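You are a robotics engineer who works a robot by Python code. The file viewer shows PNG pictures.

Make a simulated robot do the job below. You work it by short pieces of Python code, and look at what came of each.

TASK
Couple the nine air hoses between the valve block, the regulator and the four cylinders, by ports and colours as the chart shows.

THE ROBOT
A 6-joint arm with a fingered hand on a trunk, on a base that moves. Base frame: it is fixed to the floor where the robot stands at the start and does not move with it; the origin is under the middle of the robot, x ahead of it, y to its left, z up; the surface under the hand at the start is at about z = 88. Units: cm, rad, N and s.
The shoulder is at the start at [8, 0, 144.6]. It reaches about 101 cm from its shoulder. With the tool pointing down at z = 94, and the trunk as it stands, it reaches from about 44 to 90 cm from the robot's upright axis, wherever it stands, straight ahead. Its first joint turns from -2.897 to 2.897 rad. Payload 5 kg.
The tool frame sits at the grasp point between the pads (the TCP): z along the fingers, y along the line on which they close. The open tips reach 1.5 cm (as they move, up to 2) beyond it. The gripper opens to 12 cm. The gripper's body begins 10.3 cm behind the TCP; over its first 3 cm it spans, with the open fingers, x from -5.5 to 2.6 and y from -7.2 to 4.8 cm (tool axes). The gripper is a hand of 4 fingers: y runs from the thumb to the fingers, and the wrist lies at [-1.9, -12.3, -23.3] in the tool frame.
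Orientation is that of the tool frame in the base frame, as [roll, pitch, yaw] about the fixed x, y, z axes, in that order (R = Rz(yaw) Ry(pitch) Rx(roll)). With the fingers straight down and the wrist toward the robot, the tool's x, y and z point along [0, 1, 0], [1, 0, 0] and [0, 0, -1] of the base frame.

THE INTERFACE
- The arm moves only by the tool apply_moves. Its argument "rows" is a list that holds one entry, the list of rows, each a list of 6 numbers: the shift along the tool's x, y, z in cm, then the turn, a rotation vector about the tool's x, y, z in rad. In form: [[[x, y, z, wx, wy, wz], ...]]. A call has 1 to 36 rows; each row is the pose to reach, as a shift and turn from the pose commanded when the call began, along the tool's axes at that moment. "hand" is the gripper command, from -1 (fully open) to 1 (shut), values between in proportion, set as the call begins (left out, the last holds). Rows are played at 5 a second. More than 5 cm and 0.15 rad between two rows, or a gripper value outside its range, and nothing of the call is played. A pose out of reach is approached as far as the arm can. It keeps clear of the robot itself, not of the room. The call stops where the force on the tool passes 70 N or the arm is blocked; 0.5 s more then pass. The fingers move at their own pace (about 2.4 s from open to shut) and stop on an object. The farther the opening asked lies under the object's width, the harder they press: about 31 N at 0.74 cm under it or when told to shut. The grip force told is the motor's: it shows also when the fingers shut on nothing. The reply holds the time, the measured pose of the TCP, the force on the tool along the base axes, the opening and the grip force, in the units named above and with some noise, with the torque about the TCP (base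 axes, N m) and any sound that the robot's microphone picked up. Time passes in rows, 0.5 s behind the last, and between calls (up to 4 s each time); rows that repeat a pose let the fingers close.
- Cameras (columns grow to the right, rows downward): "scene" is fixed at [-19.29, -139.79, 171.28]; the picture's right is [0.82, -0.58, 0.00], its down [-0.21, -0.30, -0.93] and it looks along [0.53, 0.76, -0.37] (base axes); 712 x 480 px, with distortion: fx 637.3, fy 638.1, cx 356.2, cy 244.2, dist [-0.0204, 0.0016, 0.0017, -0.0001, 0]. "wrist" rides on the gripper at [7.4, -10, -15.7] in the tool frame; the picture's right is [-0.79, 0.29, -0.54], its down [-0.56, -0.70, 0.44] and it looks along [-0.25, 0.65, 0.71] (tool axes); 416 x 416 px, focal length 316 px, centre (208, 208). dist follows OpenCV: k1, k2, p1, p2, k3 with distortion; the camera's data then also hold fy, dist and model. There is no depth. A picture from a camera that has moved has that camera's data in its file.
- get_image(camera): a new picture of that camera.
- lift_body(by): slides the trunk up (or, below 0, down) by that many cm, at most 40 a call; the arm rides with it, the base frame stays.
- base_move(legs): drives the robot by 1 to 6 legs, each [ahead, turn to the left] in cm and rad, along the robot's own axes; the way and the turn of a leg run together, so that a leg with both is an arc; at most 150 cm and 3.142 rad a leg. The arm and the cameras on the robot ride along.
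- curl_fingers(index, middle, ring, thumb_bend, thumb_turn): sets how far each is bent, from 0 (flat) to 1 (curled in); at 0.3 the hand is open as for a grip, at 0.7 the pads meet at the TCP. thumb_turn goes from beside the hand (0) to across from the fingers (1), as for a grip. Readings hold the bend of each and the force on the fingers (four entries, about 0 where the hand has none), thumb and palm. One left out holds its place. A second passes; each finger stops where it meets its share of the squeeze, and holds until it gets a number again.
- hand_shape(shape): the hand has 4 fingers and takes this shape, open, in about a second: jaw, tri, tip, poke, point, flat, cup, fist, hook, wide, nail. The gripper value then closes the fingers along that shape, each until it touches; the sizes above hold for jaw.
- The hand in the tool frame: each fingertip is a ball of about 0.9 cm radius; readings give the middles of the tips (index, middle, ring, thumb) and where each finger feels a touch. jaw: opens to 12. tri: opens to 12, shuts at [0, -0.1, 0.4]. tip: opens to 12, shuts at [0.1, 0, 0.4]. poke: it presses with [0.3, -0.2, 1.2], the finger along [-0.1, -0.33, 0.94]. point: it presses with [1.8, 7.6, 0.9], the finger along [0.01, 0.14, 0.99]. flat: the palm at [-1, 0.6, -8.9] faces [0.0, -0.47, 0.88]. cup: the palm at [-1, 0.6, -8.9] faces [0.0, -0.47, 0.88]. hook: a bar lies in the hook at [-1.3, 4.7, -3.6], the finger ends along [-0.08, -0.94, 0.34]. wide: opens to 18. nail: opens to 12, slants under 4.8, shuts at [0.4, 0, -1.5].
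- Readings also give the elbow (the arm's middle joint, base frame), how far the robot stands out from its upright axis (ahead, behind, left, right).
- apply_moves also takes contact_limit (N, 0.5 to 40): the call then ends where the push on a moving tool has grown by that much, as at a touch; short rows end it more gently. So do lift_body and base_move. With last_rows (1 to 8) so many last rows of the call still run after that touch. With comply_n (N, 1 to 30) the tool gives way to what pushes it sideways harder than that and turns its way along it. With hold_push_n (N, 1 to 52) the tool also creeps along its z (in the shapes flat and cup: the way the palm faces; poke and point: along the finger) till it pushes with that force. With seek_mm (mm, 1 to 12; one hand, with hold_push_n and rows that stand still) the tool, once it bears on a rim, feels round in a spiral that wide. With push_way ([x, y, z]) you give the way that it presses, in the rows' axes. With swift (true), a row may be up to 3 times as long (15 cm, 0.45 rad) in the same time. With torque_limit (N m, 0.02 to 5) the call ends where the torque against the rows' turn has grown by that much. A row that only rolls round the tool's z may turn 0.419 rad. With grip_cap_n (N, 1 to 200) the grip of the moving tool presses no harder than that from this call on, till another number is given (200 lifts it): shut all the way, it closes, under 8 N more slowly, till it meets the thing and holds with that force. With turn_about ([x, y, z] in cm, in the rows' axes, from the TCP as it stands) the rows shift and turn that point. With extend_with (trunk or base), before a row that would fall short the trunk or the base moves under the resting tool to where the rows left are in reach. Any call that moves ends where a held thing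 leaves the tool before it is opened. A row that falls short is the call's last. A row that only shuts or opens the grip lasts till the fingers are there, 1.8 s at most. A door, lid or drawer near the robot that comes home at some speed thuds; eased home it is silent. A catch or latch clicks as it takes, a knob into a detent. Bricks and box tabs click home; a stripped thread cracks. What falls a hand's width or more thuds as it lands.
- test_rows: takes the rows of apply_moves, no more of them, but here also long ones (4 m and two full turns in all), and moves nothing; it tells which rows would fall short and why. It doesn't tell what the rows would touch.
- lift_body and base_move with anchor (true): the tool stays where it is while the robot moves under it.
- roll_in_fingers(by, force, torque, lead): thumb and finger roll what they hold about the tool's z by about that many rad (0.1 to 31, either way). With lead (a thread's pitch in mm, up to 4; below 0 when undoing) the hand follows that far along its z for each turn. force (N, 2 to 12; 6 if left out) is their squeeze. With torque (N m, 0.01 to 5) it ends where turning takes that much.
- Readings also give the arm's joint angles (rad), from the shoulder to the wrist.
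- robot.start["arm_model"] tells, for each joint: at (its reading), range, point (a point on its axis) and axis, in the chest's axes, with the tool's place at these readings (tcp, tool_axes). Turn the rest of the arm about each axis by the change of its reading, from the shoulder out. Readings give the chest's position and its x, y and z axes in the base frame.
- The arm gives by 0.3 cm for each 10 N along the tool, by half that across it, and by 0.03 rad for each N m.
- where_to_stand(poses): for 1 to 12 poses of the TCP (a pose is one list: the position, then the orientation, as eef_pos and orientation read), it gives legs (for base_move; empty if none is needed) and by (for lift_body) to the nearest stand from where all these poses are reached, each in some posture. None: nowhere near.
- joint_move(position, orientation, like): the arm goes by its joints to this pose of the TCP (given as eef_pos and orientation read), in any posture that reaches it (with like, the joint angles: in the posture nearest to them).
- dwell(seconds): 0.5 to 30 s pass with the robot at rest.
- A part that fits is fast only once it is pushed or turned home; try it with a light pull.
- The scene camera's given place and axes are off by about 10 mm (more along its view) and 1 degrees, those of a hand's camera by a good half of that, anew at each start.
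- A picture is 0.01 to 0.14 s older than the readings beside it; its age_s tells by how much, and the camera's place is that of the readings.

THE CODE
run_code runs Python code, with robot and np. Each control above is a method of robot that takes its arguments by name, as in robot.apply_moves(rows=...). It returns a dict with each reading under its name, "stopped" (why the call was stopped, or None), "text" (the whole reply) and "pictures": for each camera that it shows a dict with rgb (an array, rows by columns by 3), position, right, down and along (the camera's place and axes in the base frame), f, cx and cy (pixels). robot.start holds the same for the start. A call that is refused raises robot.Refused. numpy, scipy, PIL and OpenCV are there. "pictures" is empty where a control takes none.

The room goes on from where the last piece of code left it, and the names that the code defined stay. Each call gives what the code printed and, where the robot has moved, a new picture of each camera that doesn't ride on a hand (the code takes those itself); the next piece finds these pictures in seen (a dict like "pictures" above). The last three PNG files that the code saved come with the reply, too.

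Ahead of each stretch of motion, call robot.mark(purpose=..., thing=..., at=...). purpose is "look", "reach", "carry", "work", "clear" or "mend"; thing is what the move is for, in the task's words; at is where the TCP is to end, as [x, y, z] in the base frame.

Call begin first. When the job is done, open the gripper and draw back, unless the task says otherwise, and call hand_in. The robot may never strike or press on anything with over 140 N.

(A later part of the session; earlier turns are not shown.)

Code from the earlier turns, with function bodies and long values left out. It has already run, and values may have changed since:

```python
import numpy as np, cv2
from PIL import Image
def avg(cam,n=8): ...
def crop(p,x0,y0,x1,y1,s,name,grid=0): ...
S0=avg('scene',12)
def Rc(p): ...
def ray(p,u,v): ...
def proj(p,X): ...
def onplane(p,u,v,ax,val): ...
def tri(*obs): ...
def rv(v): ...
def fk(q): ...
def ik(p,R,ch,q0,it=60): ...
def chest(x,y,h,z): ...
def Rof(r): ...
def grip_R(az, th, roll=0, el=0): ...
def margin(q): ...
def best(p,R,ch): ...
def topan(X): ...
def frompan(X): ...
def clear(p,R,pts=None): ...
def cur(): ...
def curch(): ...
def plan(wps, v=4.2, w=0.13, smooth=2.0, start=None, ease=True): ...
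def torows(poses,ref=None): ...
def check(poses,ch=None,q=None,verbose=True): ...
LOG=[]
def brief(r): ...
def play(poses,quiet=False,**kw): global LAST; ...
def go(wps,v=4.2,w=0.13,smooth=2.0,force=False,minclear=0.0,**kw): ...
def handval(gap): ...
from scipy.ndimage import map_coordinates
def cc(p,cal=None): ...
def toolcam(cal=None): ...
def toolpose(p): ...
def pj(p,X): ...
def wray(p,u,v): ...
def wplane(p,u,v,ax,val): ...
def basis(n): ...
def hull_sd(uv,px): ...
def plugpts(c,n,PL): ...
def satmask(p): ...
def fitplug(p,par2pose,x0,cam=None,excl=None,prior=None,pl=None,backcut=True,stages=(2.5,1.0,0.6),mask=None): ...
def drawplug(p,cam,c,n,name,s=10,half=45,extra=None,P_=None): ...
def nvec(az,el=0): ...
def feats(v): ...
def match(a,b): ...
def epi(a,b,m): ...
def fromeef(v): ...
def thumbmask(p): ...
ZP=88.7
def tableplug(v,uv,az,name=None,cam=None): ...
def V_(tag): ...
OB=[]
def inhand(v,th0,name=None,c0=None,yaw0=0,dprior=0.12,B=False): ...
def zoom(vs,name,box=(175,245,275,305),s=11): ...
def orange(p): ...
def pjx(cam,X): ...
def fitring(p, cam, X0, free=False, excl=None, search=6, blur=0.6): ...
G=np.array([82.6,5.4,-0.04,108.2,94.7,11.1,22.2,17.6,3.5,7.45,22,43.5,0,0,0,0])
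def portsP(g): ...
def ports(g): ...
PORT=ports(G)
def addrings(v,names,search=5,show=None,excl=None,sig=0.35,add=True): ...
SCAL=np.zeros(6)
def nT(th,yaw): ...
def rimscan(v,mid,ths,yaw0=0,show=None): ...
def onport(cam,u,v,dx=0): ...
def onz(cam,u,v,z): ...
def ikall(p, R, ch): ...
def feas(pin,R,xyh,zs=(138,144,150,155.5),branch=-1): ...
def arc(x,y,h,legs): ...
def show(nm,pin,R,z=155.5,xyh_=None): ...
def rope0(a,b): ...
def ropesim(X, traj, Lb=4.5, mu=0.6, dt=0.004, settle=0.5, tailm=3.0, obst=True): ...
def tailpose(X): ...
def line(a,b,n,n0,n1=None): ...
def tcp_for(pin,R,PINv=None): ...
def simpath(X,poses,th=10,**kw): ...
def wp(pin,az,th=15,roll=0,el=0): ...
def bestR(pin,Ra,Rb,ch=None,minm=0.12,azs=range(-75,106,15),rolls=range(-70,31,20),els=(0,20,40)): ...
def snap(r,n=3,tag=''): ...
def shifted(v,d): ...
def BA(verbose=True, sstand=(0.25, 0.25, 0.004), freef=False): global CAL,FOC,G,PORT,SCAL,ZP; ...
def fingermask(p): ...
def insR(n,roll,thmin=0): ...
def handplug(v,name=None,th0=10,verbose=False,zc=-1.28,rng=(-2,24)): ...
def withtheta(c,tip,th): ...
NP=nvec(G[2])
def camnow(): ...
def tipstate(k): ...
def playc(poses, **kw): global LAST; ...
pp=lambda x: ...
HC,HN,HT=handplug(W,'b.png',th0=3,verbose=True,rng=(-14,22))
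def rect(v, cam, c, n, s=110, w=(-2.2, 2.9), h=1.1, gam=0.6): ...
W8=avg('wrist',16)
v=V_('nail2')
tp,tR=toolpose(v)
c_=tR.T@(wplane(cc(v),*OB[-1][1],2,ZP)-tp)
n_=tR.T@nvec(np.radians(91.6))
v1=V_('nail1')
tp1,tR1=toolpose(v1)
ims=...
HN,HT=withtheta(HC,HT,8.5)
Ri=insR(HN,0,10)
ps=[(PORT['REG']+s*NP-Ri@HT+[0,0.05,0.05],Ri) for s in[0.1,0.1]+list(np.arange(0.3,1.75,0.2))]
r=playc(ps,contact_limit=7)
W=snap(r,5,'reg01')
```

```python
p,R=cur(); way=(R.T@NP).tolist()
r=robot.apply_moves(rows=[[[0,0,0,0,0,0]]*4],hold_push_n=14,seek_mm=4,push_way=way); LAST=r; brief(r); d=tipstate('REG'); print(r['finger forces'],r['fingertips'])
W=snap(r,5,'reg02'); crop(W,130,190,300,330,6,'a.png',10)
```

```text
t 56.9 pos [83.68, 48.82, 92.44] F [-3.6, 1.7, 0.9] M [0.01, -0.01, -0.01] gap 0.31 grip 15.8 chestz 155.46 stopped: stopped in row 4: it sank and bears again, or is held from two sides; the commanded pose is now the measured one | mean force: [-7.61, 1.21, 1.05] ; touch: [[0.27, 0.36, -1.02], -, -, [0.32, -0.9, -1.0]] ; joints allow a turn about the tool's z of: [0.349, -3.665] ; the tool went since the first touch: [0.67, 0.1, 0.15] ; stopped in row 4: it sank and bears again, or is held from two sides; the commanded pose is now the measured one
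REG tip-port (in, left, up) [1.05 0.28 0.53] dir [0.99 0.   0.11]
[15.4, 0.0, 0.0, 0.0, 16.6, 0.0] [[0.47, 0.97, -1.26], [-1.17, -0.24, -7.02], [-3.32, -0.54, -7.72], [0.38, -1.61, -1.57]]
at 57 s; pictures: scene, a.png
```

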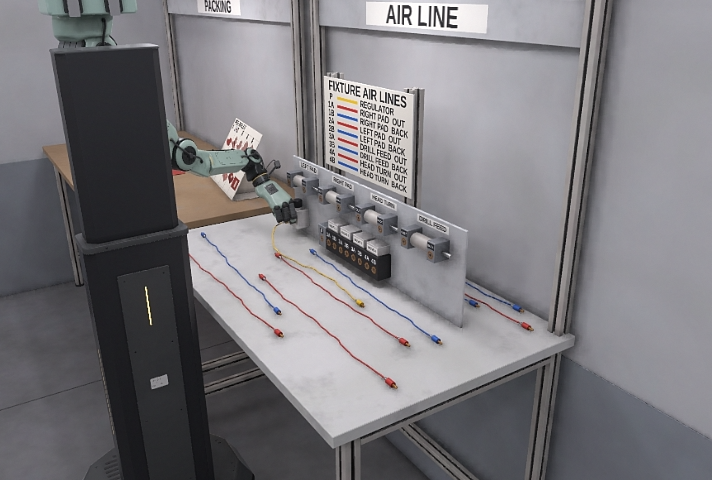

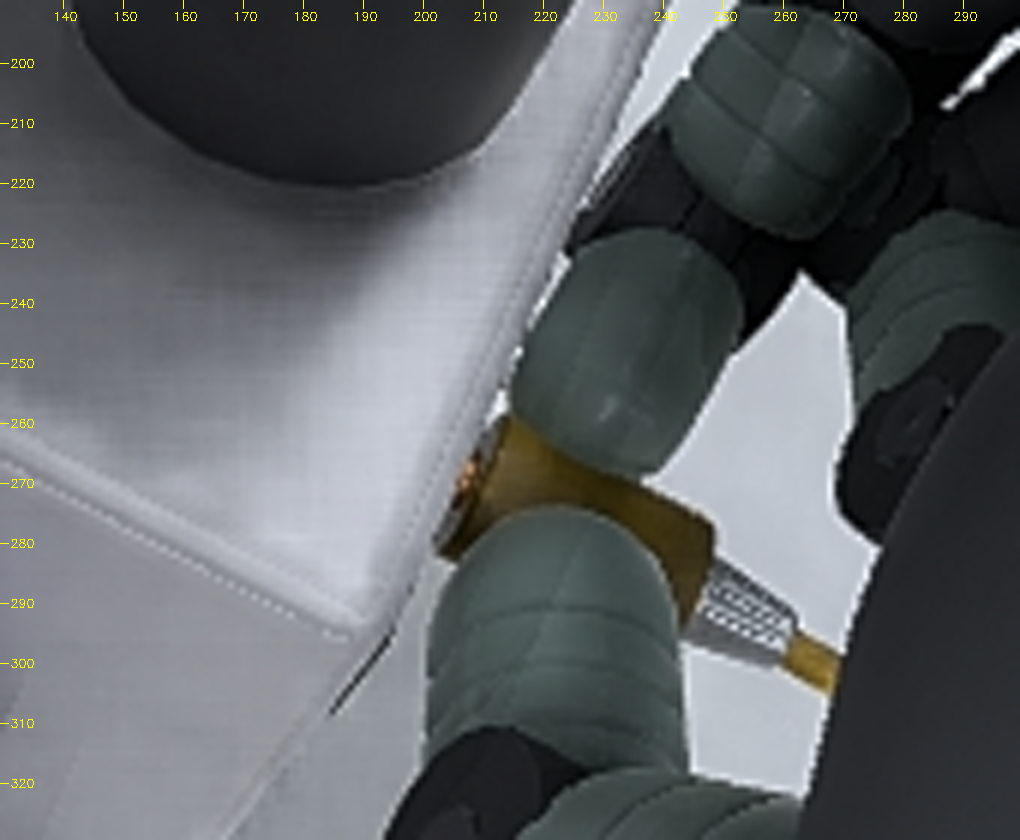

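```python
print(LAST['orientation'],LOG[-1]['orientation'])
p,R=cur()
r=play([(p+s*NP,R) for s in np.arange(0.2,1.5,0.2)],contact_limit=22); d=tipstate('REG'); print(r['finger forces'],r['fingertips'])
W=snap(r,5,'reg03'); crop(W,130,190,300,330,6,'a.png',10)
```

```text
[3.129, -0.258, 0.022] [3.138, -0.18, 0.018]
t 58.8 pos [84.21, 48.81, 92.39] F [-23.4, 2.5, 1.7] M [0.06, -0.47, -0.8] gap 0.42 grip 15.9 chestz 155.36 stopped: None | touch: [[1.41, 2.94, -1.7], -, -, [0.5, -0.94, -1.08]] ; joints allow a turn about the tool's z of: [0.175, -3.491] ; heard: snap
REG tip-port (in, left, up) [1.59 0.09 0.41] dir [ 0.99 -0.02  0.11]
[42.9, 0.0, 0.0, 0.0, 20.3, 0.0] [[0.69, 0.88, -1.43], [-1.17, -0.24, -7.02], [-3.32, -0.54, -7.72], [0.38, -1.61, -1.57]]
at 59 s; pictures: scene, a.png
```

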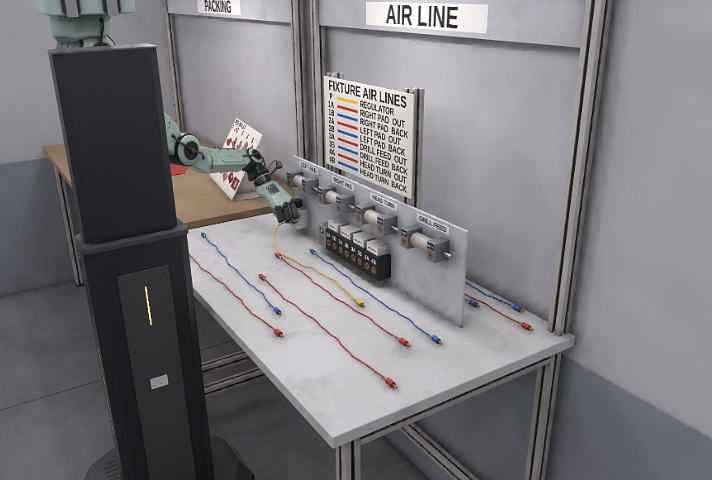

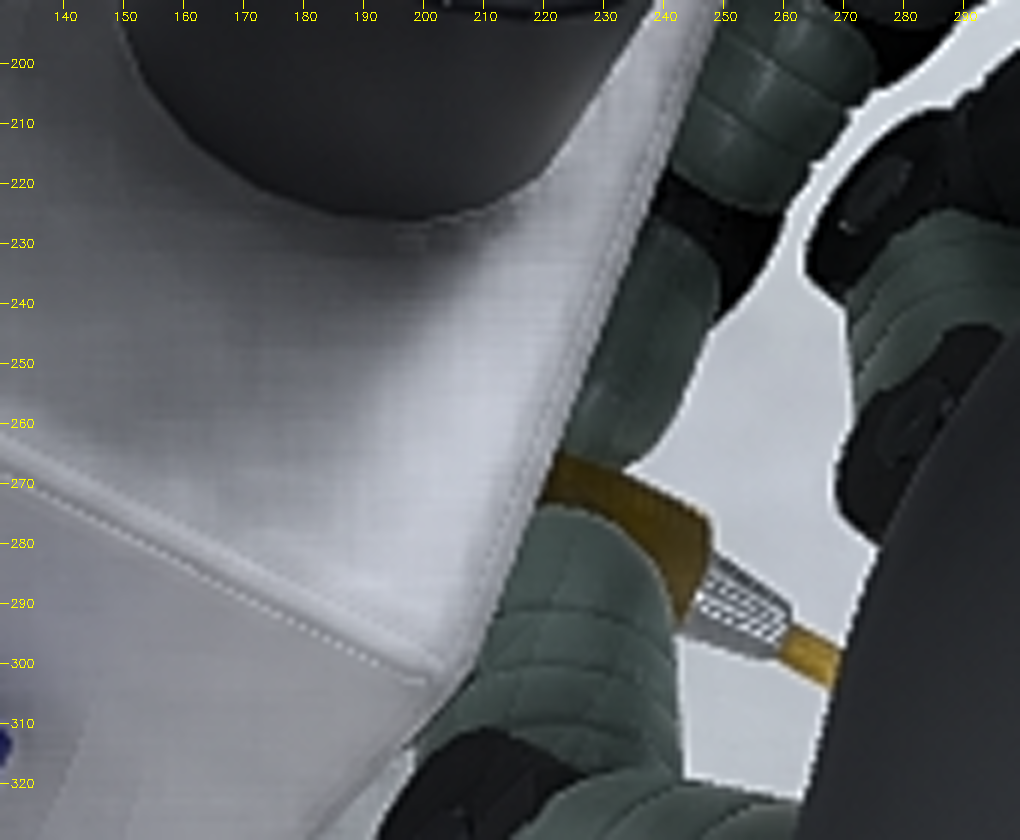

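```python
p,R=cur()
r=play([(p-s*NP,R) for s in(0.5,0.9,1.15,1.35,1.35,1.35)]); d=tipstate('REG'); print(r['finger forces'],r['fingertips'])
W=snap(r,5,'reg04'); crop(W,130,190,300,330,6,'a.png',10)
```

```text
t 60.1 pos [83.93, 48.68, 92.4] F [-0.7, 0.5, -2.7] M [0.13, -0.06, -0.5] gap 0.38 grip 15.9 chestz 155.35 stopped: None | mean force: [-1.24, 0.87, -2.46] ; touch: [[1.04, 0.43, -0.81], -, -, [0.58, -0.99, -1.0]] ; joints allow a turn about the tool's z of: [0.349, -3.665]
REG tip-port (in, left, up) [1.38 0.1  0.35] dir [ 0.99 -0.02  0.11]
[29.4, 0.1, 0.0, 0.0, 17.8, 0.0] [[0.81, 1.06, -1.37], [-1.17, -0.24, -7.02], [-3.32, -0.54, -7.72], [0.64, -1.56, -1.63]]
at 60 s; pictures: scene, a.png
```

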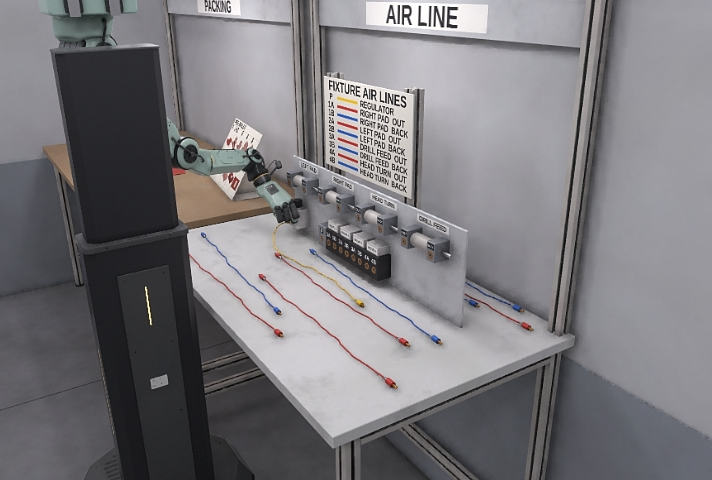

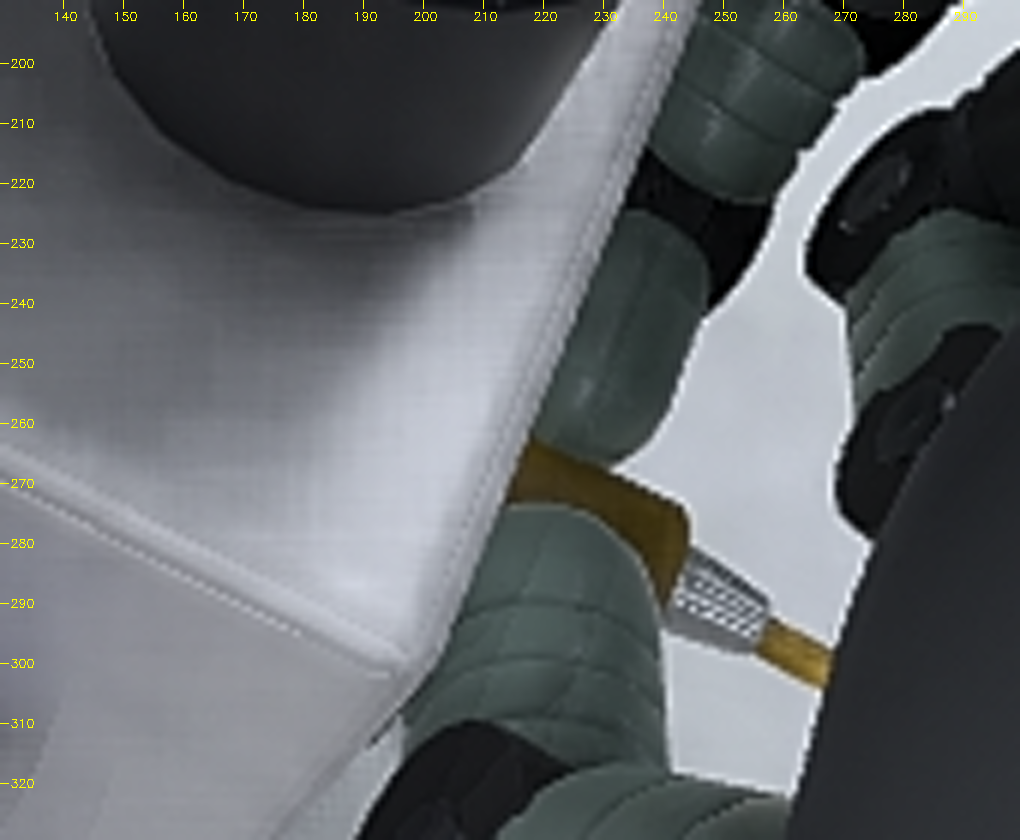

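```python
robot.mark(purpose="clear",thing="yellow hose",at=[77,46,102])
p,R=cur()
ps=[(p-0.1*NP,R),(p-0.3*NP,R),(p-0.6*NP,R)]+plan([(p-1.6*NP+[0,0,1.5],R),wp([75,44,103],25,10,0)],start=(p-0.6*NP,R),v=3.5)
check(ps); r=play(ps,hand=handval(2.8))
W=snap(r,5,'regdone'); crop(W,0,0,416,416,2.4,'b.png',50); S=avg('scene',6); crop(S,180,190,460,400,5,'a.png',20)
```

```text
check n=9 ikerr=0.000 jointmargin=(np.float64(0.35), 5, 7) maxstep=0.24 clear=(0.6, 'thumb1', 'reg', 0) q=[ 1.18  0.2   0.    1.72 -0.63 -1.66  1.39]
t 62.4 pos [75.18, 43.64, 101.84] F [0.2, -0.4, 0.2] M [-0.01, 0.02, 0.0] gap 2.88 grip 0.1 chestz 155.35 stopped: None | joints allow a turn about the tool's z of: [0.698, -3.316]
at 62 s; pictures: scene, b.png, a.png
```

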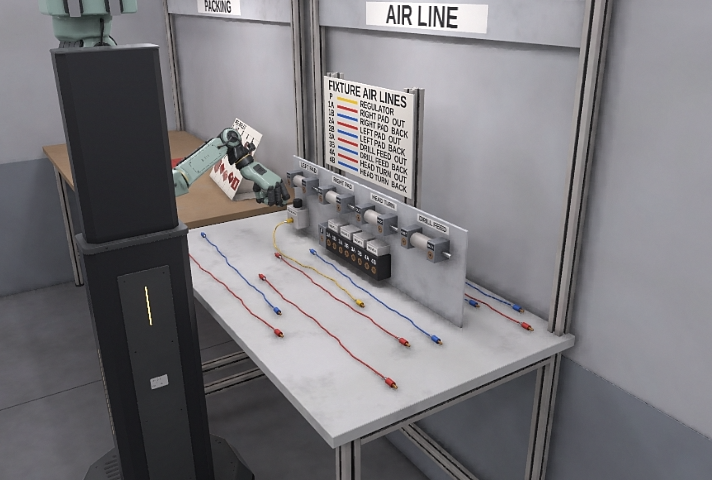

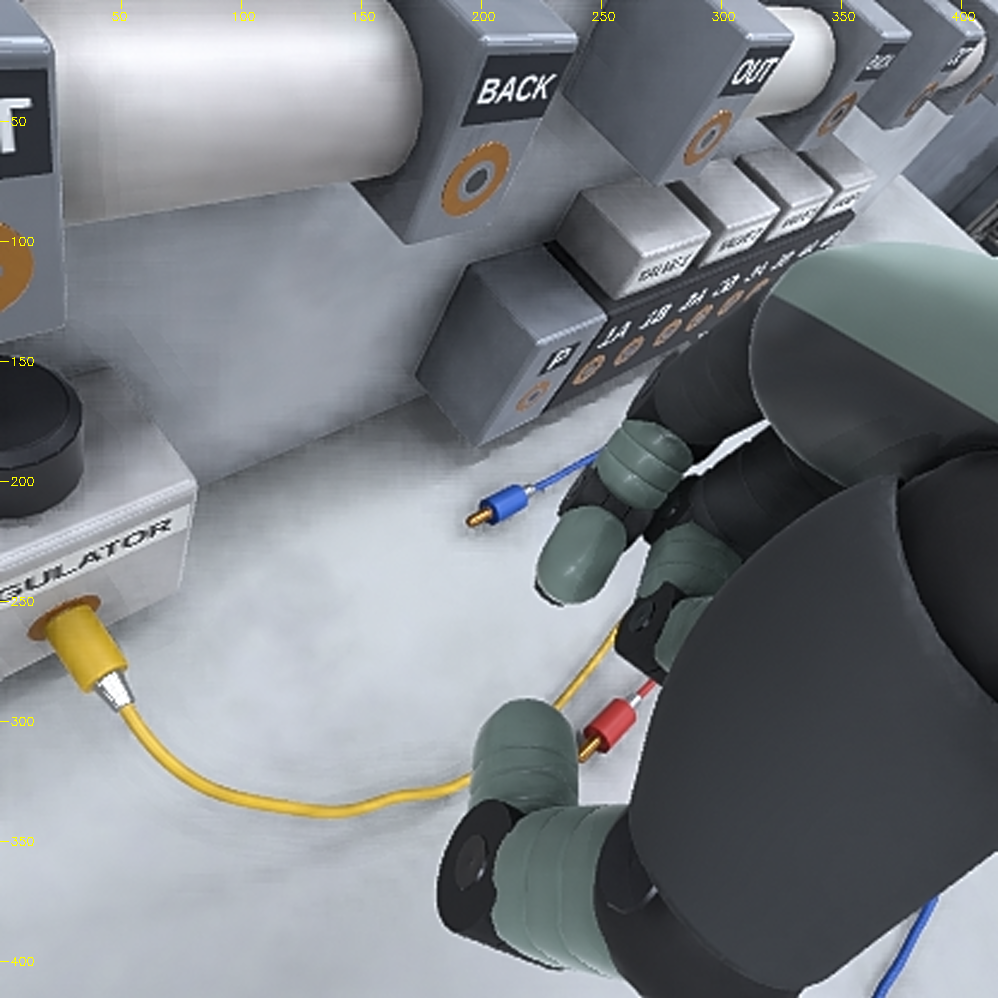

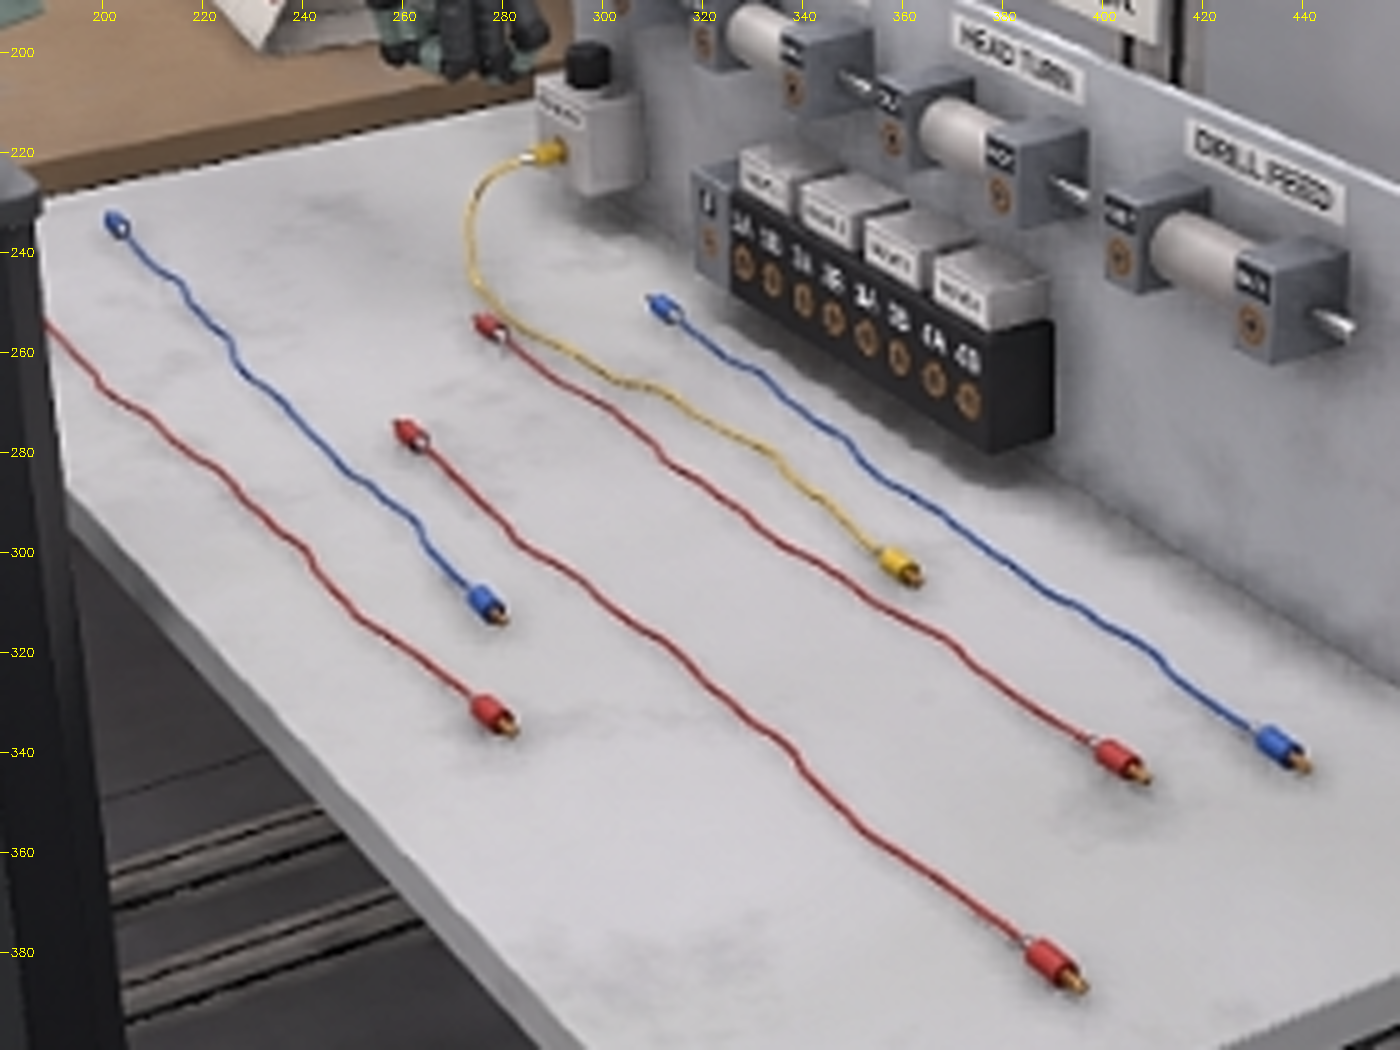

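```python
addrings(W,['LPb','RPo','RPb','P','1A'],search=3,sig=0.45); rr=BA(); print(rr['ring'].reshape(-1,2).T[:,-5:]); NP=nvec(G[2]); SC=cc(S0,SCAL)
def scene_plug(S,uv,az,name=None):
    # centre of the coloured sleeve in the scene picture
    c=onplane(SC,*uv,2,ZP); print('scene plug',c); return c
PINO=np.array([0.38,-0.1,-1.6])   # middle of the open nail tips
def pregrasp(c,azh,th,up=4.5,back=1.6):
    R=grip_R(azh,th,-3); return (np.array([c[0],c[1],89.0])-up*R[:,2]-back*nvec(np.radians(azh))-R@PINO,R)
c=scene_plug(S,(359,302.5),-97)
robot.mark(purpose="reach",thing="yellow hose",at=[c[0],c[1],87.4])
pg=pregrasp(c,83,0,5,2.0)
r=go([wp([71,20,104],50,5,0),pg],hand=handval(2.5))
W=snap(r,4,'yb_pre'); c,az=tableplug(W,pj(cc(W),c)[0],-97,'a.png'); crop(W,0,0,416,416,2.4,'b.png',50)
```

```text
LPb [197.88  74.79] d [-2.82  2.18] amp [1.08] e 0.1 1.0
RPo [294.36  57.21] d [-1.63  1.76] amp [0.8] e 0.067 1.0
RPb [348.3   47.41] d [-0.74  1.51] amp [0.52] e 0.07 1.0
P [221.64 164.57] d [-0.89  2.05] amp [0.53] e 0.065 1.0
1A [244.95 152.87] d [-0.78  1.47] amp [1.06] e 0.022 1.0
CAL [-0.44 -0.12  1.96 -0.09 -0.15 -0.27] +- [0.06 0.07 0.14 0.16 0.14 0.16] f 315.8 cost 36.8 
G [ 83.2    5.2   -0.04 106.99  93.37  11.15  22.46  17.88   3.58   7.48  22.35  43.73  -0.02  -0.03   0.01  -0.02] yaw -2.56 
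 +- [0.12 0.14 0.   0.1  0.11 0.06 0.07 0.07 0.04 0.02 0.11 0.13 0.03 0.05 0.06 0.05] ZP 88.72 stands [[-0.06, 0.08, -0.06], [-0.14, -0.16, 0.07]]
{'ring': 0.94, 'scene': 0.55, 'tp': 1.07, 'tip': 0.72, 'prior': 0.77, 'stand': 0.41}
[[ 0.32  0.68 -0.33  0.65  0.74]
 [-0.82 -0.39  0.02 -1.84 -0.78]]
scene plug [ 72.51 -10.08  88.72]
check n=16 ikerr=0.000 jointmargin=(np.float64(0.38), 5, 0) maxstep=0.25 clear=(5.5, 'thumb1', 'table', 15) q=[ 2.46  0.73  0.    0.58  0.64 -0.9  -1.12]
t 65.1 pos [71.33, 6.4, 98.39] F [0.0, -0.8, 1.0] M [-0.04, -0.01, 0.01] gap 2.52 grip 0.1 chestz 155.48 stopped: None | out of reach, approached as far as the arm can: row 11 (row 11: the arm would meet the robot's body; short by 3.3 cm and 0.052 rad) ; joints allow a turn about the tool's z of: [2.618, 0.0]
numpy/_core/fromnumeric.py:3860: RuntimeWarning: Mean of empty slice.
  return _methods._mean(a, axis=axis, dtype=dtype,
numpy/_core/_methods.py:144: RuntimeWarning: invalid value encountered in scalar divide
  ret = ret.dtype.type(ret / rcount)
plug [ 72.51 -10.08  88.72] az -97.0 err nan
at 65 s; pictures: scene, a.png, b.png
```

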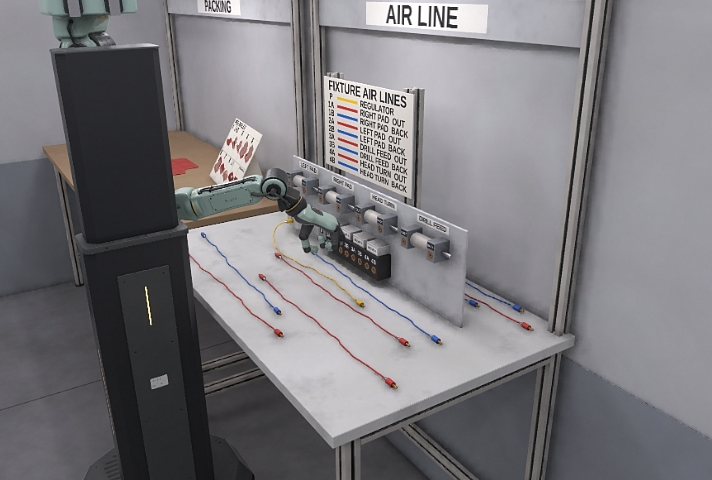

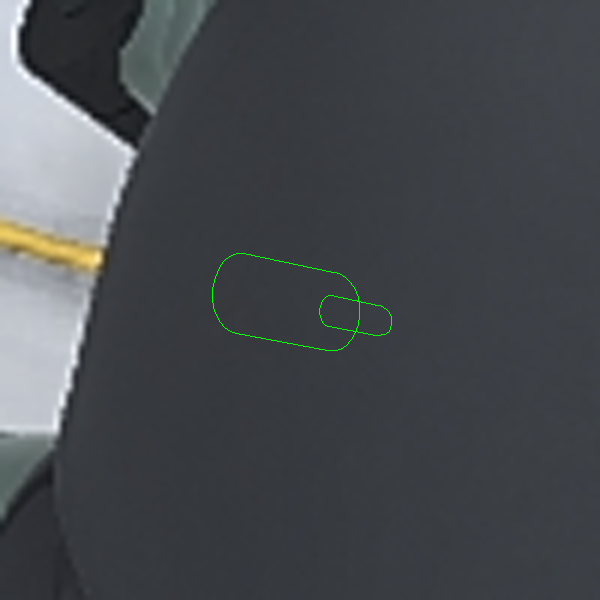

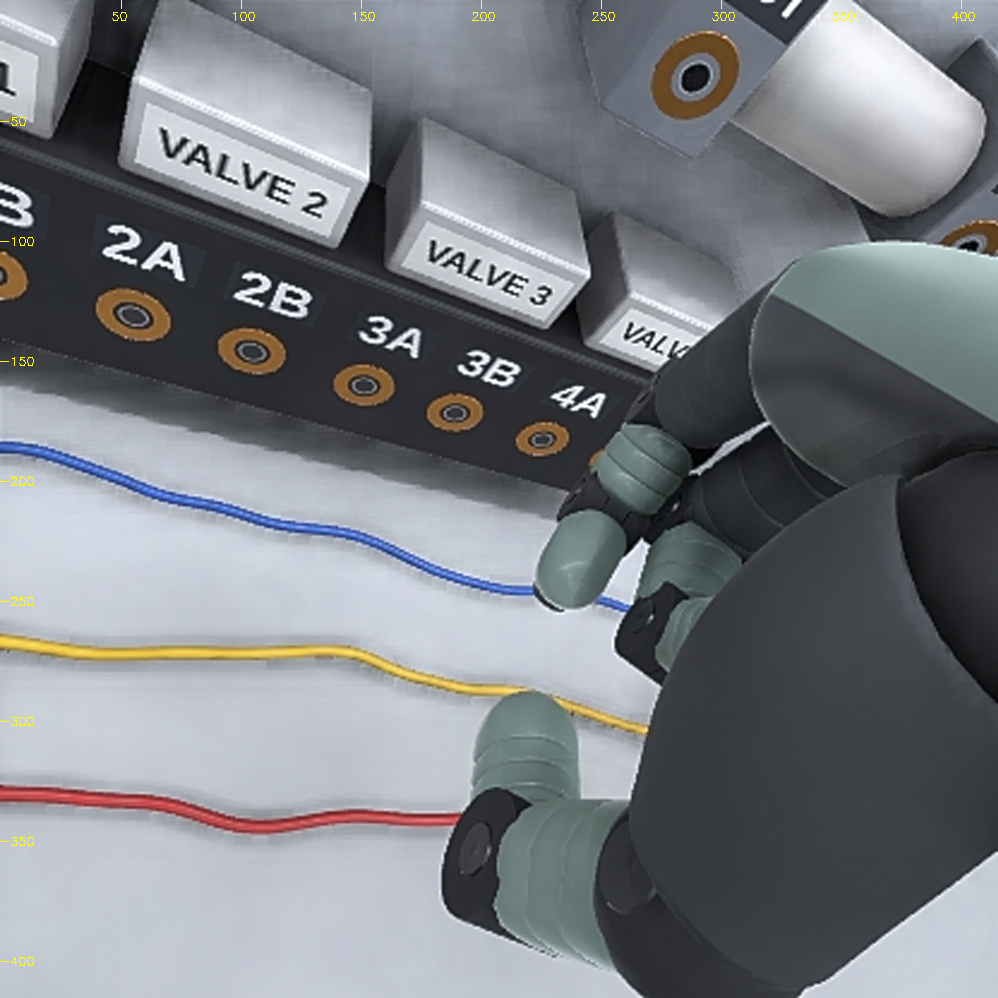

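```python
addrings(W,['2A','2B','3A','3B','4A','HTo'],search=4,sig=0.35); rr=BA(); print(rr['ring'].reshape(-1,2).T[:,-11:]); NP=nvec(G[2]); SC=cc(S0,SCAL)
def colgap(P,ch):
    L=(P-ch[0])@ch[1]; pts=np.vstack([L[1]+(L[2]-L[1])*s for s in np.linspace(0.45,1,5)]+[L[2]+(L[4]-L[2])*s for s in np.linspace(0.2,1,5)])
    return float(np.linalg.norm(np.maximum(np.maximum([-18,-12.6]-pts[:,:2],pts[:,:2]-np.array([-5.8,12.6])),0),axis=1).min())
q=np.array(LAST['joint angles']); ch=curch(); P=(ch[1]@fk(q)[2].T).T+ch[0]; print(q,colgap(P,ch),LAST['elbow'])
PS2=[(k,PORT[k]-[1.1,0,0],grip_R(-2.6,th,ro)) for k,th,ro in[('LPo',12,15),('LPb',12,15),('RPo',12,15),('P',14,33),('2B',14,33)]]+[(f'{xy}{az}',[*xy,88.9],grip_R(az,th,0)) for xy,az,th in[((72.5,-10),83,0),((62,-5),120,0),((62,-5),-60,15),((52,0),-90,15),((46,-11),-90,15),((57,-30),-85,15),((47,56),90,15),((58,66),85,15),((58,22),88,15)]]
print([p[0] for p in PS2])
for legs in([[0,-0.45]],[[0,-0.7]],[[-5,-0.6]],[[-8,-0.6]]):
    s=arc(21.5,29.1,1.523,legs); o=[]
    for _,p,R in PS2:
        b=feas(p,R,s,zs=(155.5,)); o.append('--' if b is None else (float(b[0]),round(colgap(b[3],chest(*s,155.5)))))
    print(legs,np.round(s,2),o)
```

```text
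2A [ 55.25 131.05] d [0.49 0.65] amp [1.18] e 0.206 1.0
2B [104.66 146.04] d [0.24 0.41] amp [1.2] e 0.211 1.0
3A [151.31 160.16] d [-0.19  0.09] amp [1.23] e 0.2 1.0
3B [189.15 171.57] d [-0.23 -0.12] amp [1.25] e 0.206 1.0
4A [225.53 182.56] d [-0.39 -0.34] amp [1.28] e 0.215 1.0
HTo [289.23  31.82] d [-0.34 -1.18] amp [1.04] e 0.114 1.0
CAL [-0.43 -0.12  1.94 -0.09 -0.19 -0.25] +- [0.06 0.06 0.13 0.13 0.12 0.11] f 315.8 cost 40.7 
G [ 83.24   5.22  -0.04 107.01  93.34  11.17  22.47  17.83   3.57   7.47  22.31  43.71  -0.03   0.     0.04  -0.01] yaw -2.47 
 +- [0.07 0.07 0.   0.1  0.1  0.04 0.03 0.06 0.02 0.02 0.09 0.06 0.03 0.04 0.06 0.05] ZP 88.71 stands [[-0.04, 0.05, 0.03], [-0.14, -0.13, 0.08]]
{'ring': 0.96, 'scene': 0.55, 'tp': 1.08, 'tip': 0.72, 'prior': 0.72, 'stand': 0.37}
[[ 0.62  0.53 -0.35  0.71  0.82 -0.55 -0.4   0.39  0.17  0.36  0.04]
 [-0.74 -0.78 -0.71 -1.56 -0.54 -0.92 -0.7  -0.18  0.11  0.44  1.18]]
[ 2.18  0.2   0.    1.62  0.18 -1.18 -0.19] 4.13161662861696 [31.36, 29.77, 115.94]
['LPo', 'LPb', 'RPo', 'P', '2B', '(72.5, -10)83', '(62, -5)120', '(62, -5)-60', '(52, 0)-90', '(46, -11)-90', '(57, -30)-85', '(47, 56)90', '(58, 66)85', '(58, 22)88']
[[0, -0.45]] [21.5  29.1   1.07] [(0.1, 22), (0.12, 19), (0.19, 18), (0.56, 16), (0.63, 14), (0.57, 7), (0.61, 5), (0.48, 13), (0.16, 12), (0.34, 8), '--', (0.61, 0), (0.86, 11), (0.76, 9)]
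[[0, -0.7]] [21.5  29.1   0.82] [(0.07, 23), (0.1, 21), (0.16, 19), (0.53, 17), (0.6, 16), (0.74, 11), (0.57, 9), (0.46, 15), (0.14, 14), (0.32, 12), '--', (0.61, 0), (0.86, 10), (0.75, 13)]
[[-5, -0.6]] [19.82 24.47  0.92] [(0.11, 24), (0.11, 21), (0.16, 20), (0.55, 18), (0.61, 16), (0.86, 11), (0.57, 9), (0.4, 15), (0.08, 14), (0.25, 12), '--', (0.67, 1), (0.97, 14), (0.78, 14)]
[[-8, -0.6]] [18.81 21.69  0.92] [(0.14, 25), (0.12, 22), (0.16, 20), (0.56, 18), (0.6, 17), (0.94, 12), (0.58, 9), (0.36, 15), (0.05, 15), (0.2, 13), '--', (0.71, 3), (0.97, 16), (0.77, 13)]
at 65 s; pictures: none, as the robot has not moved
```

```python
def go(wps,v=4.2,w=0.13,smooth=2.0,force=False,minclear=0.0,pre=None,**kw):
    ps=(pre or [])+plan(wps,v,w,smooth,start=pre[-1] if pre else None); ok,worst,q=check(ps)
    t=robot.test_rows(rows=[torows(ps[::2] if len(ps)>36 else ps)])['text']
    if 'every row is in reach' not in t: print(t); ok=False
    if not force and (not ok or worst[0]<minclear): raise RuntimeError('plan refused')
    return play(ps,**kw)
c=np.array([72.51,-10.08,ZP])
robot.mark(purpose="reach",thing="yellow hose",at=[c[0],c[1],87.4])
r=robot.base_move(legs=[[-5,-0.6]],anchor=True); LAST=r; brief(r); print(r['robot x, y, heading'],r['chest position']); STAND=3
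r=go([pregrasp(c,83,0,5,2.0)])
W=snap(r,4,'yb_pre'); c,az=tableplug(W,pj(cc(W),c)[0],-97,'a.png'); crop(W,0,0,416,416,2.4,'b.png',50)
```

```text
t 70.7 pos [71.4, 6.31, 98.32] F [-0.5, -0.4, 0.0] M [0.0, -0.02, 0.02] gap 2.52 grip 0.1 chestz 155.29 stopped: None | 
[19.69, 24.55, 0.923] [19.94, 24.51, 155.29]
check n=6 ikerr=0.000 jointmargin=(np.float64(0.82), 3, 0) maxstep=0.18 clear=(5.5, 'thumb1', 'table', 5) q=[ 1.84  0.45  0.    1.07  0.55 -1.06 -0.95]
t 72.4 pos [72.09, -12.19, 92.51] F [-0.6, -0.1, 1.1] M [0.04, 0.0, -0.02] gap 2.52 grip 0.1 chestz 155.29 stopped: None | joints allow a turn about the tool's z of: [2.269, -0.698]
plug [ 72.65 -10.1   88.71] az -95.3 err 0.063
at 72 s; pictures: scene, a.png, b.png
```

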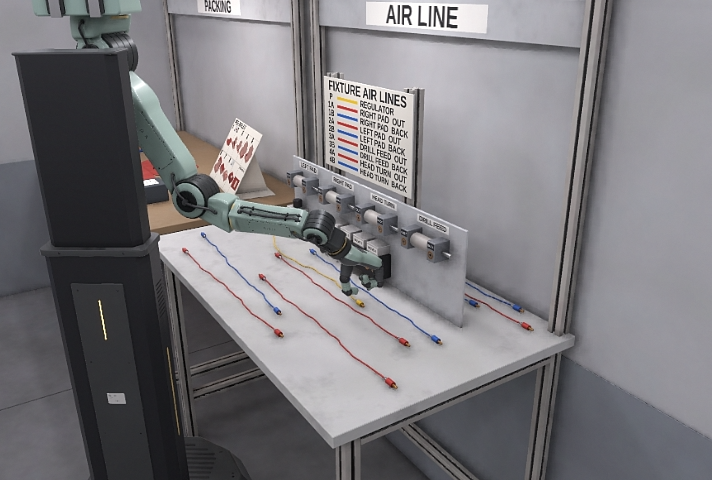

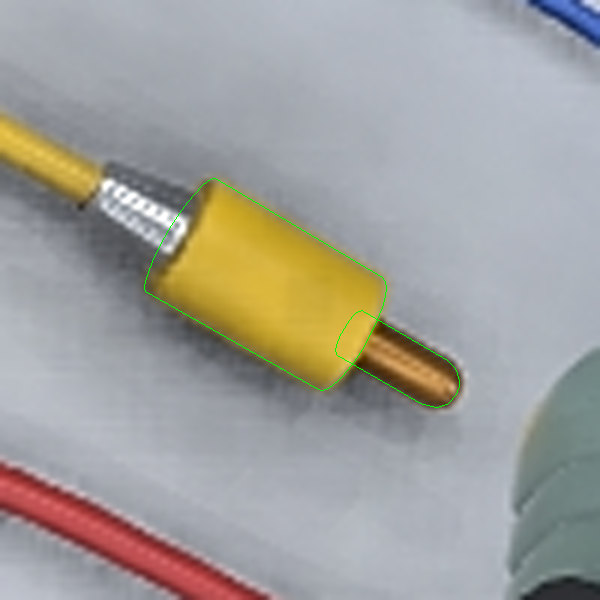

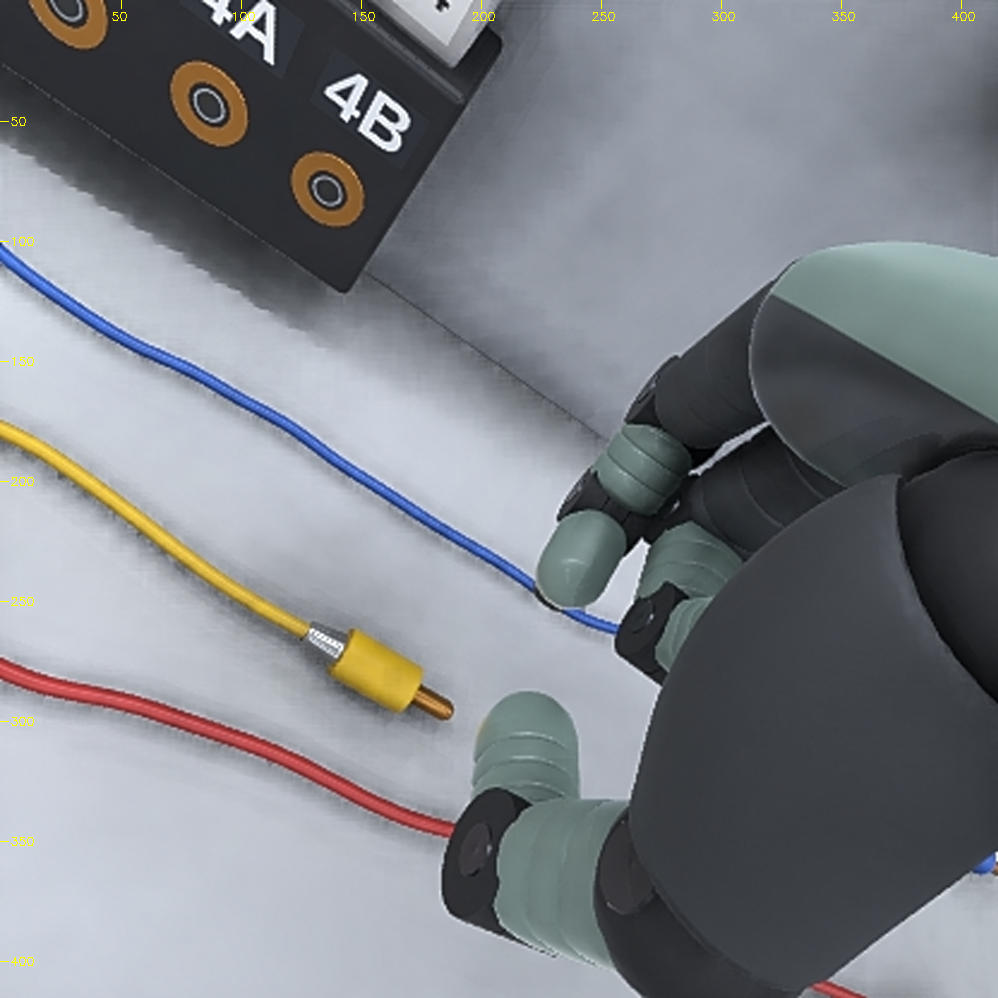

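```python
addrings(W,['4A','4B'],search=6,sig=0.4); rr=BA(); NP=nvec(G[2]); SC=cc(S0,SCAL)
lat=nvec(np.radians(az+180+90))
print('red hose lateral',[(wplane(cc(W),*uv,2,88.2)-c)@lat for uv in[(100,311),(125,321),(150,332)]],[(wplane(cc(W),*uv,2,88.2)-c)@nvec(np.radians(az)) for uv in[(100,311),(125,321),(150,332)]])
def descend(c,azh,th,back=0.0,side=0.0,gap=None,roll=-3):
    R=grip_R(azh,th,roll); n=nvec(np.radians(azh)); pin=np.array([c[0],c[1],88.98])-back*n+side*nvec(np.radians(azh+90)); tg=pin-R@PINO
    st=camnow(); ps=plan([(tg+[0,0,1.5],R)],v=1.6,w=0.1,start=st,ease=False)+[(tg+[0,0,dz],R) for dz in(1.0,0.6,0.3,0.1,-0.1,-0.3,-0.5)]
    ok,worst,q=check(ps); assert ok
    kw={} if gap is None else dict(hand=handval(gap))
    r=playc(ps,contact_limit=3,**kw); tp,tR=camnow(); t=np.array(r['fingertips']); print('tips',tp+tR@t[0],tp+tR@t[3],'want',pin); return r
def shut():
    global LAST
    p,R=cur(); r=robot.apply_moves(rows=[[[0,0,0,0,0,0]]*5],hand=1.0,grip_cap_n=5,hold_push_n=4,push_way=(R.T@[0,0,-1.]).tolist()); LAST=r; LOG.append({a:b for a,b in r.items() if a!='pictures'}); brief(r); print(r['fingertips'],r['finger forces']); return r
r=descend(c,az+180,0,side=-0.3)
W=snap(r,2,'yb_dn'); crop(W,150,190,300,350,5,'a.png',10)
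```

```text
4A [86.77 43.44] d [-0.22 -0.34] amp [1.13] e 0.232 1.0
4B [136.02  79.02] d [ 0.15 -0.15] amp [1.14] e 0.222 1.0
CAL [-0.42 -0.11  1.97 -0.08 -0.2  -0.25] +- [0.06 0.06 0.14 0.13 0.12 0.11] f 315.8 cost 40.6 
G [ 83.28   5.22  -0.04 106.99  93.32  11.17  22.47  17.84   3.58   7.47  22.31  43.71  -0.03   0.01   0.03  -0.01] yaw -2.55 
 +- [0.09 0.07 0.   0.1  0.1  0.04 0.03 0.06 0.02 0.02 0.09 0.06 0.03 0.04 0.06 0.05] ZP 88.7 stands [[-0.0, 0.06, -0.04], [-0.07, -0.14, 0.05], [0.06, 0.02, -0.11]]
{'ring': 0.92, 'scene': 0.55, 'tp': 1.07, 'tip': 0.72, 'prior': 0.73, 'stand': 0.3}
red hose lateral [np.float64(3.14403933555505), np.float64(2.9978973384568004), np.float64(2.894586370535531)] [np.float64(-2.121856314766967), np.float64(-0.5729884573904649), np.float64(1.0910179576004726)]
check n=10 ikerr=0.000 jointmargin=(np.float64(0.82), 3, 9) maxstep=0.05 clear=(0.0, 'thumb1', 'table', 9) q=[ 1.81  0.48  0.    0.85  0.62 -0.91 -1.07]
t 75.6 pos [73.13, -10.5, 87.53] F [0.0, 0.5, 0.9] M [0.03, 0.08, -0.04] gap 2.52 grip 0.0 chestz 155.28 stopped: stopped in row 8: the force on the tool changed by as much as was asked; the commanded pose now lies on the row's line, as far along as the tool got | joints allow a turn about the tool's z of: [1.92, -0.349] ; stopped in row 8: the force on the tool changed by as much as was asked; the commanded pose now lies on the row's line, as far along as the tool got
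tips [ 75.41 -10.43  89.02] [ 70.82 -10.11  89.07] want [ 72.95 -10.12  88.98]
at 76 s; pictures: scene, a.png
```

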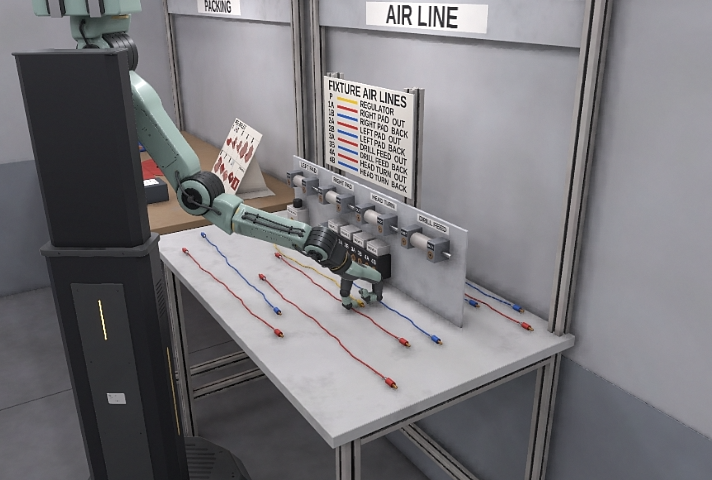

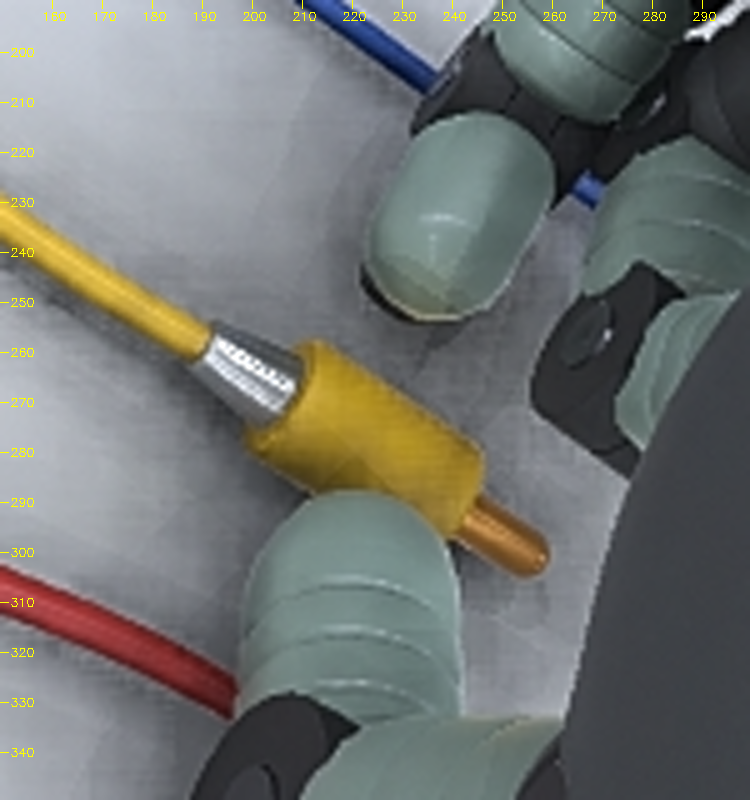

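```python
r=shut()
robot.mark(purpose="carry",thing="yellow hose",at=[62.8,-3,87.5])
p,R=cur(); z0=p[2]; R2=grip_R(122,0,-3)
def at(xy,dz,R): q=np.array([*xy,0.])-R@PINO; q[2]=z0+dz; return (q,R)
r=go([(p+[-0.3,0.3,2.2],R),at((62.5,-1),2.6,grip_R(118,0,-3)),at((62.8,-2.8),1.0,R2),at((63,-3.1),0.15,R2)],v=3,grip_cap_n=10,minclear=-1)
W=snap(r,2,'yb_set'); crop(W,130,190,300,350,5,'a.png',10)
```

```text
t 77.9 pos [73.08, -10.57, 87.42] F [-0.2, 0.9, 4.3] M [0.03, 0.06, 0.0] gap 0.78 grip 5.3 chestz 155.29 stopped: None | mean force: [-0.52, 0.39, 3.99] ; touch: [[0.49, 0.41, -1.34], -, -, [0.3, -0.91, -1.35]] ; joints allow a turn about the tool's z of: [1.92, -0.349]
[[0.54, 1.01, -1.56], [-1.08, -0.29, -6.72], [-3.32, -0.6, -7.57], [0.33, -1.66, -1.67]] [5.5, 0.0, 0.0, 0.1, 5.7, 0.0]
check n=8 ikerr=0.000 jointmargin=(np.float64(0.52), 5, 5) maxstep=0.15 clear=(0.7, 'thumb1', 'table', 7) q=[ 1.91  0.37  0.    1.06  0.7  -1.45 -1.64]
t 80.1 pos [63.35, -3.26, 87.48] F [-0.7, 1.4, 1.5] M [-0.01, -0.02, 0.02] gap 0.64 grip 10.5 chestz 155.29 stopped: None | touch: [[0.4, 0.36, -1.32], -, -, [0.31, -0.88, -1.35]] ; joints allow a turn about the tool's z of: [3.84, -0.698]
at 80 s; pictures: scene, a.png
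```

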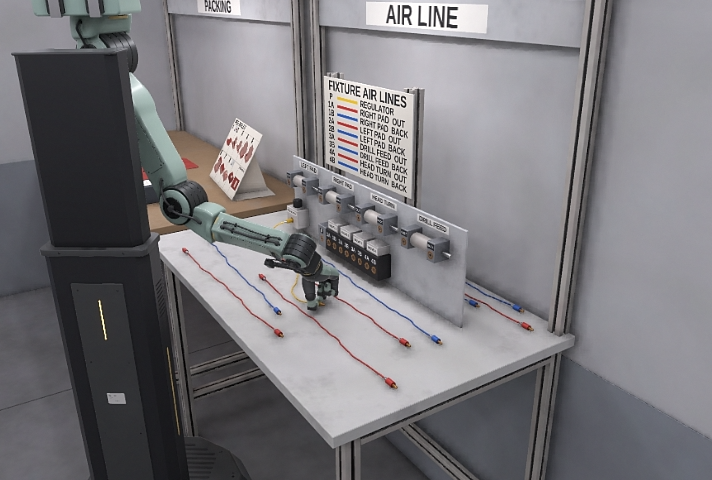

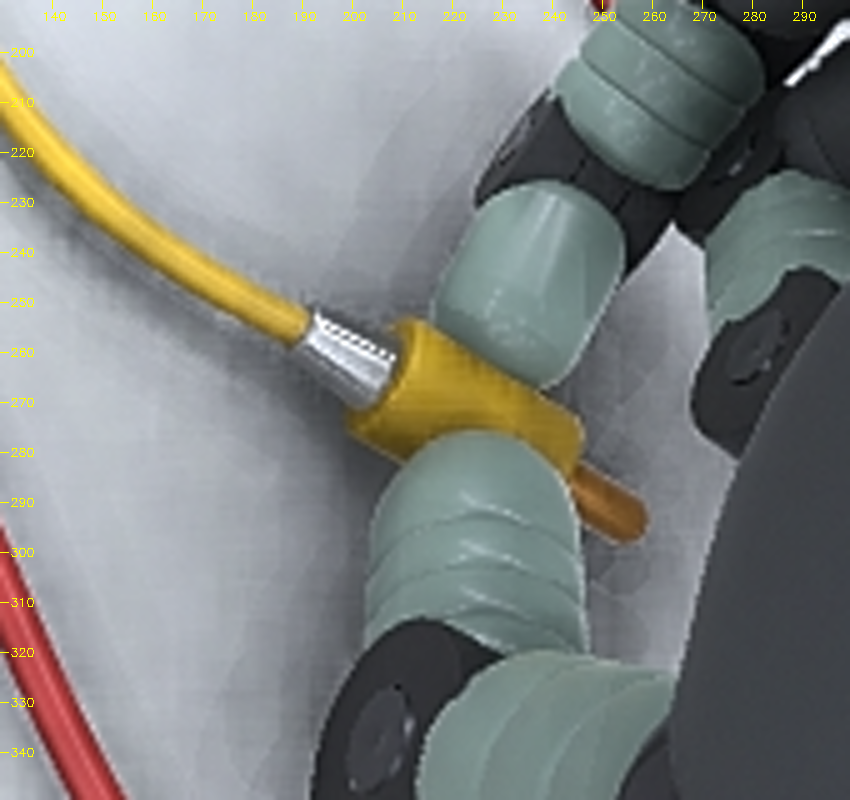

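```python
robot.mark(purpose="reach",thing="yellow hose",at=[63,-3,87.5])
p,R=cur(); c=np.array([63.2,-3.0,ZP]); az=-62; TH=18
r=go([(p+[0,0,3.5],R),(p+[-0.5,1.5,5.5],grip_R(30,8,-3)),pregrasp(c,az,TH,4.5,1.5)],w=0.143,pre=[(p+[0,0,0.05],R),(p+[0,0,0.1],R),(p+[0,0,0.3],R)],hand=handval(2.6),minclear=-1)
W=snap(r,3,'yb_pre2'); c,az=tableplug(W,pj(cc(W),c)[0],az,'a.png'); crop(W,0,0,416,416,2,'b.png',50)
```

```text
check n=28 ikerr=0.000 jointmargin=(np.float64(0.21), 5, 27) maxstep=0.23 clear=(0.7, 'thumb1', 'table', 0) q=[ 1.29  0.26  0.    1.3  -0.72 -1.8   2.3 ]
would fall short: row 28 (row 28: joint 5, 6 at its end (1 is at the shoulder); short by 0.1 cm and 1.152 rad; another posture of the arm reaches the last pose; with extend_with the robot looks for a place from which the rows are in reach)
fingertips at the last pose, as now bent (base frame): [[61.2, -1.0, 93.2], [61.0, 2.5, 97.8], [60.1, 4.7, 97.9], [63.4, 0.4, 93.2]]
Traceback (most recent call last):
  File "code61", line 4, in <module>
    r=go([(p+[0,0,3.5],R),(p+[-0.5,1.5,5.5],grip_R(30,8,-3)),pregrasp(c,az,TH,4.5,1.5)],w=0.143,pre=[(p+[0,0,0.05],R),(p+[0,0,0.1],R),(p+[0,0,0.3],R)],hand=handval(2.6),minclear=-1)
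  File "code58", line 6, in go
    if not force and (not ok or worst[0]<minclear): raise RuntimeError('plan refused')
                                                    ^^^^^^^^^^^^^^^^^^^^^^^^^^^^^^^^^^
RuntimeError: plan refused
at 80 s; pictures: scene
```

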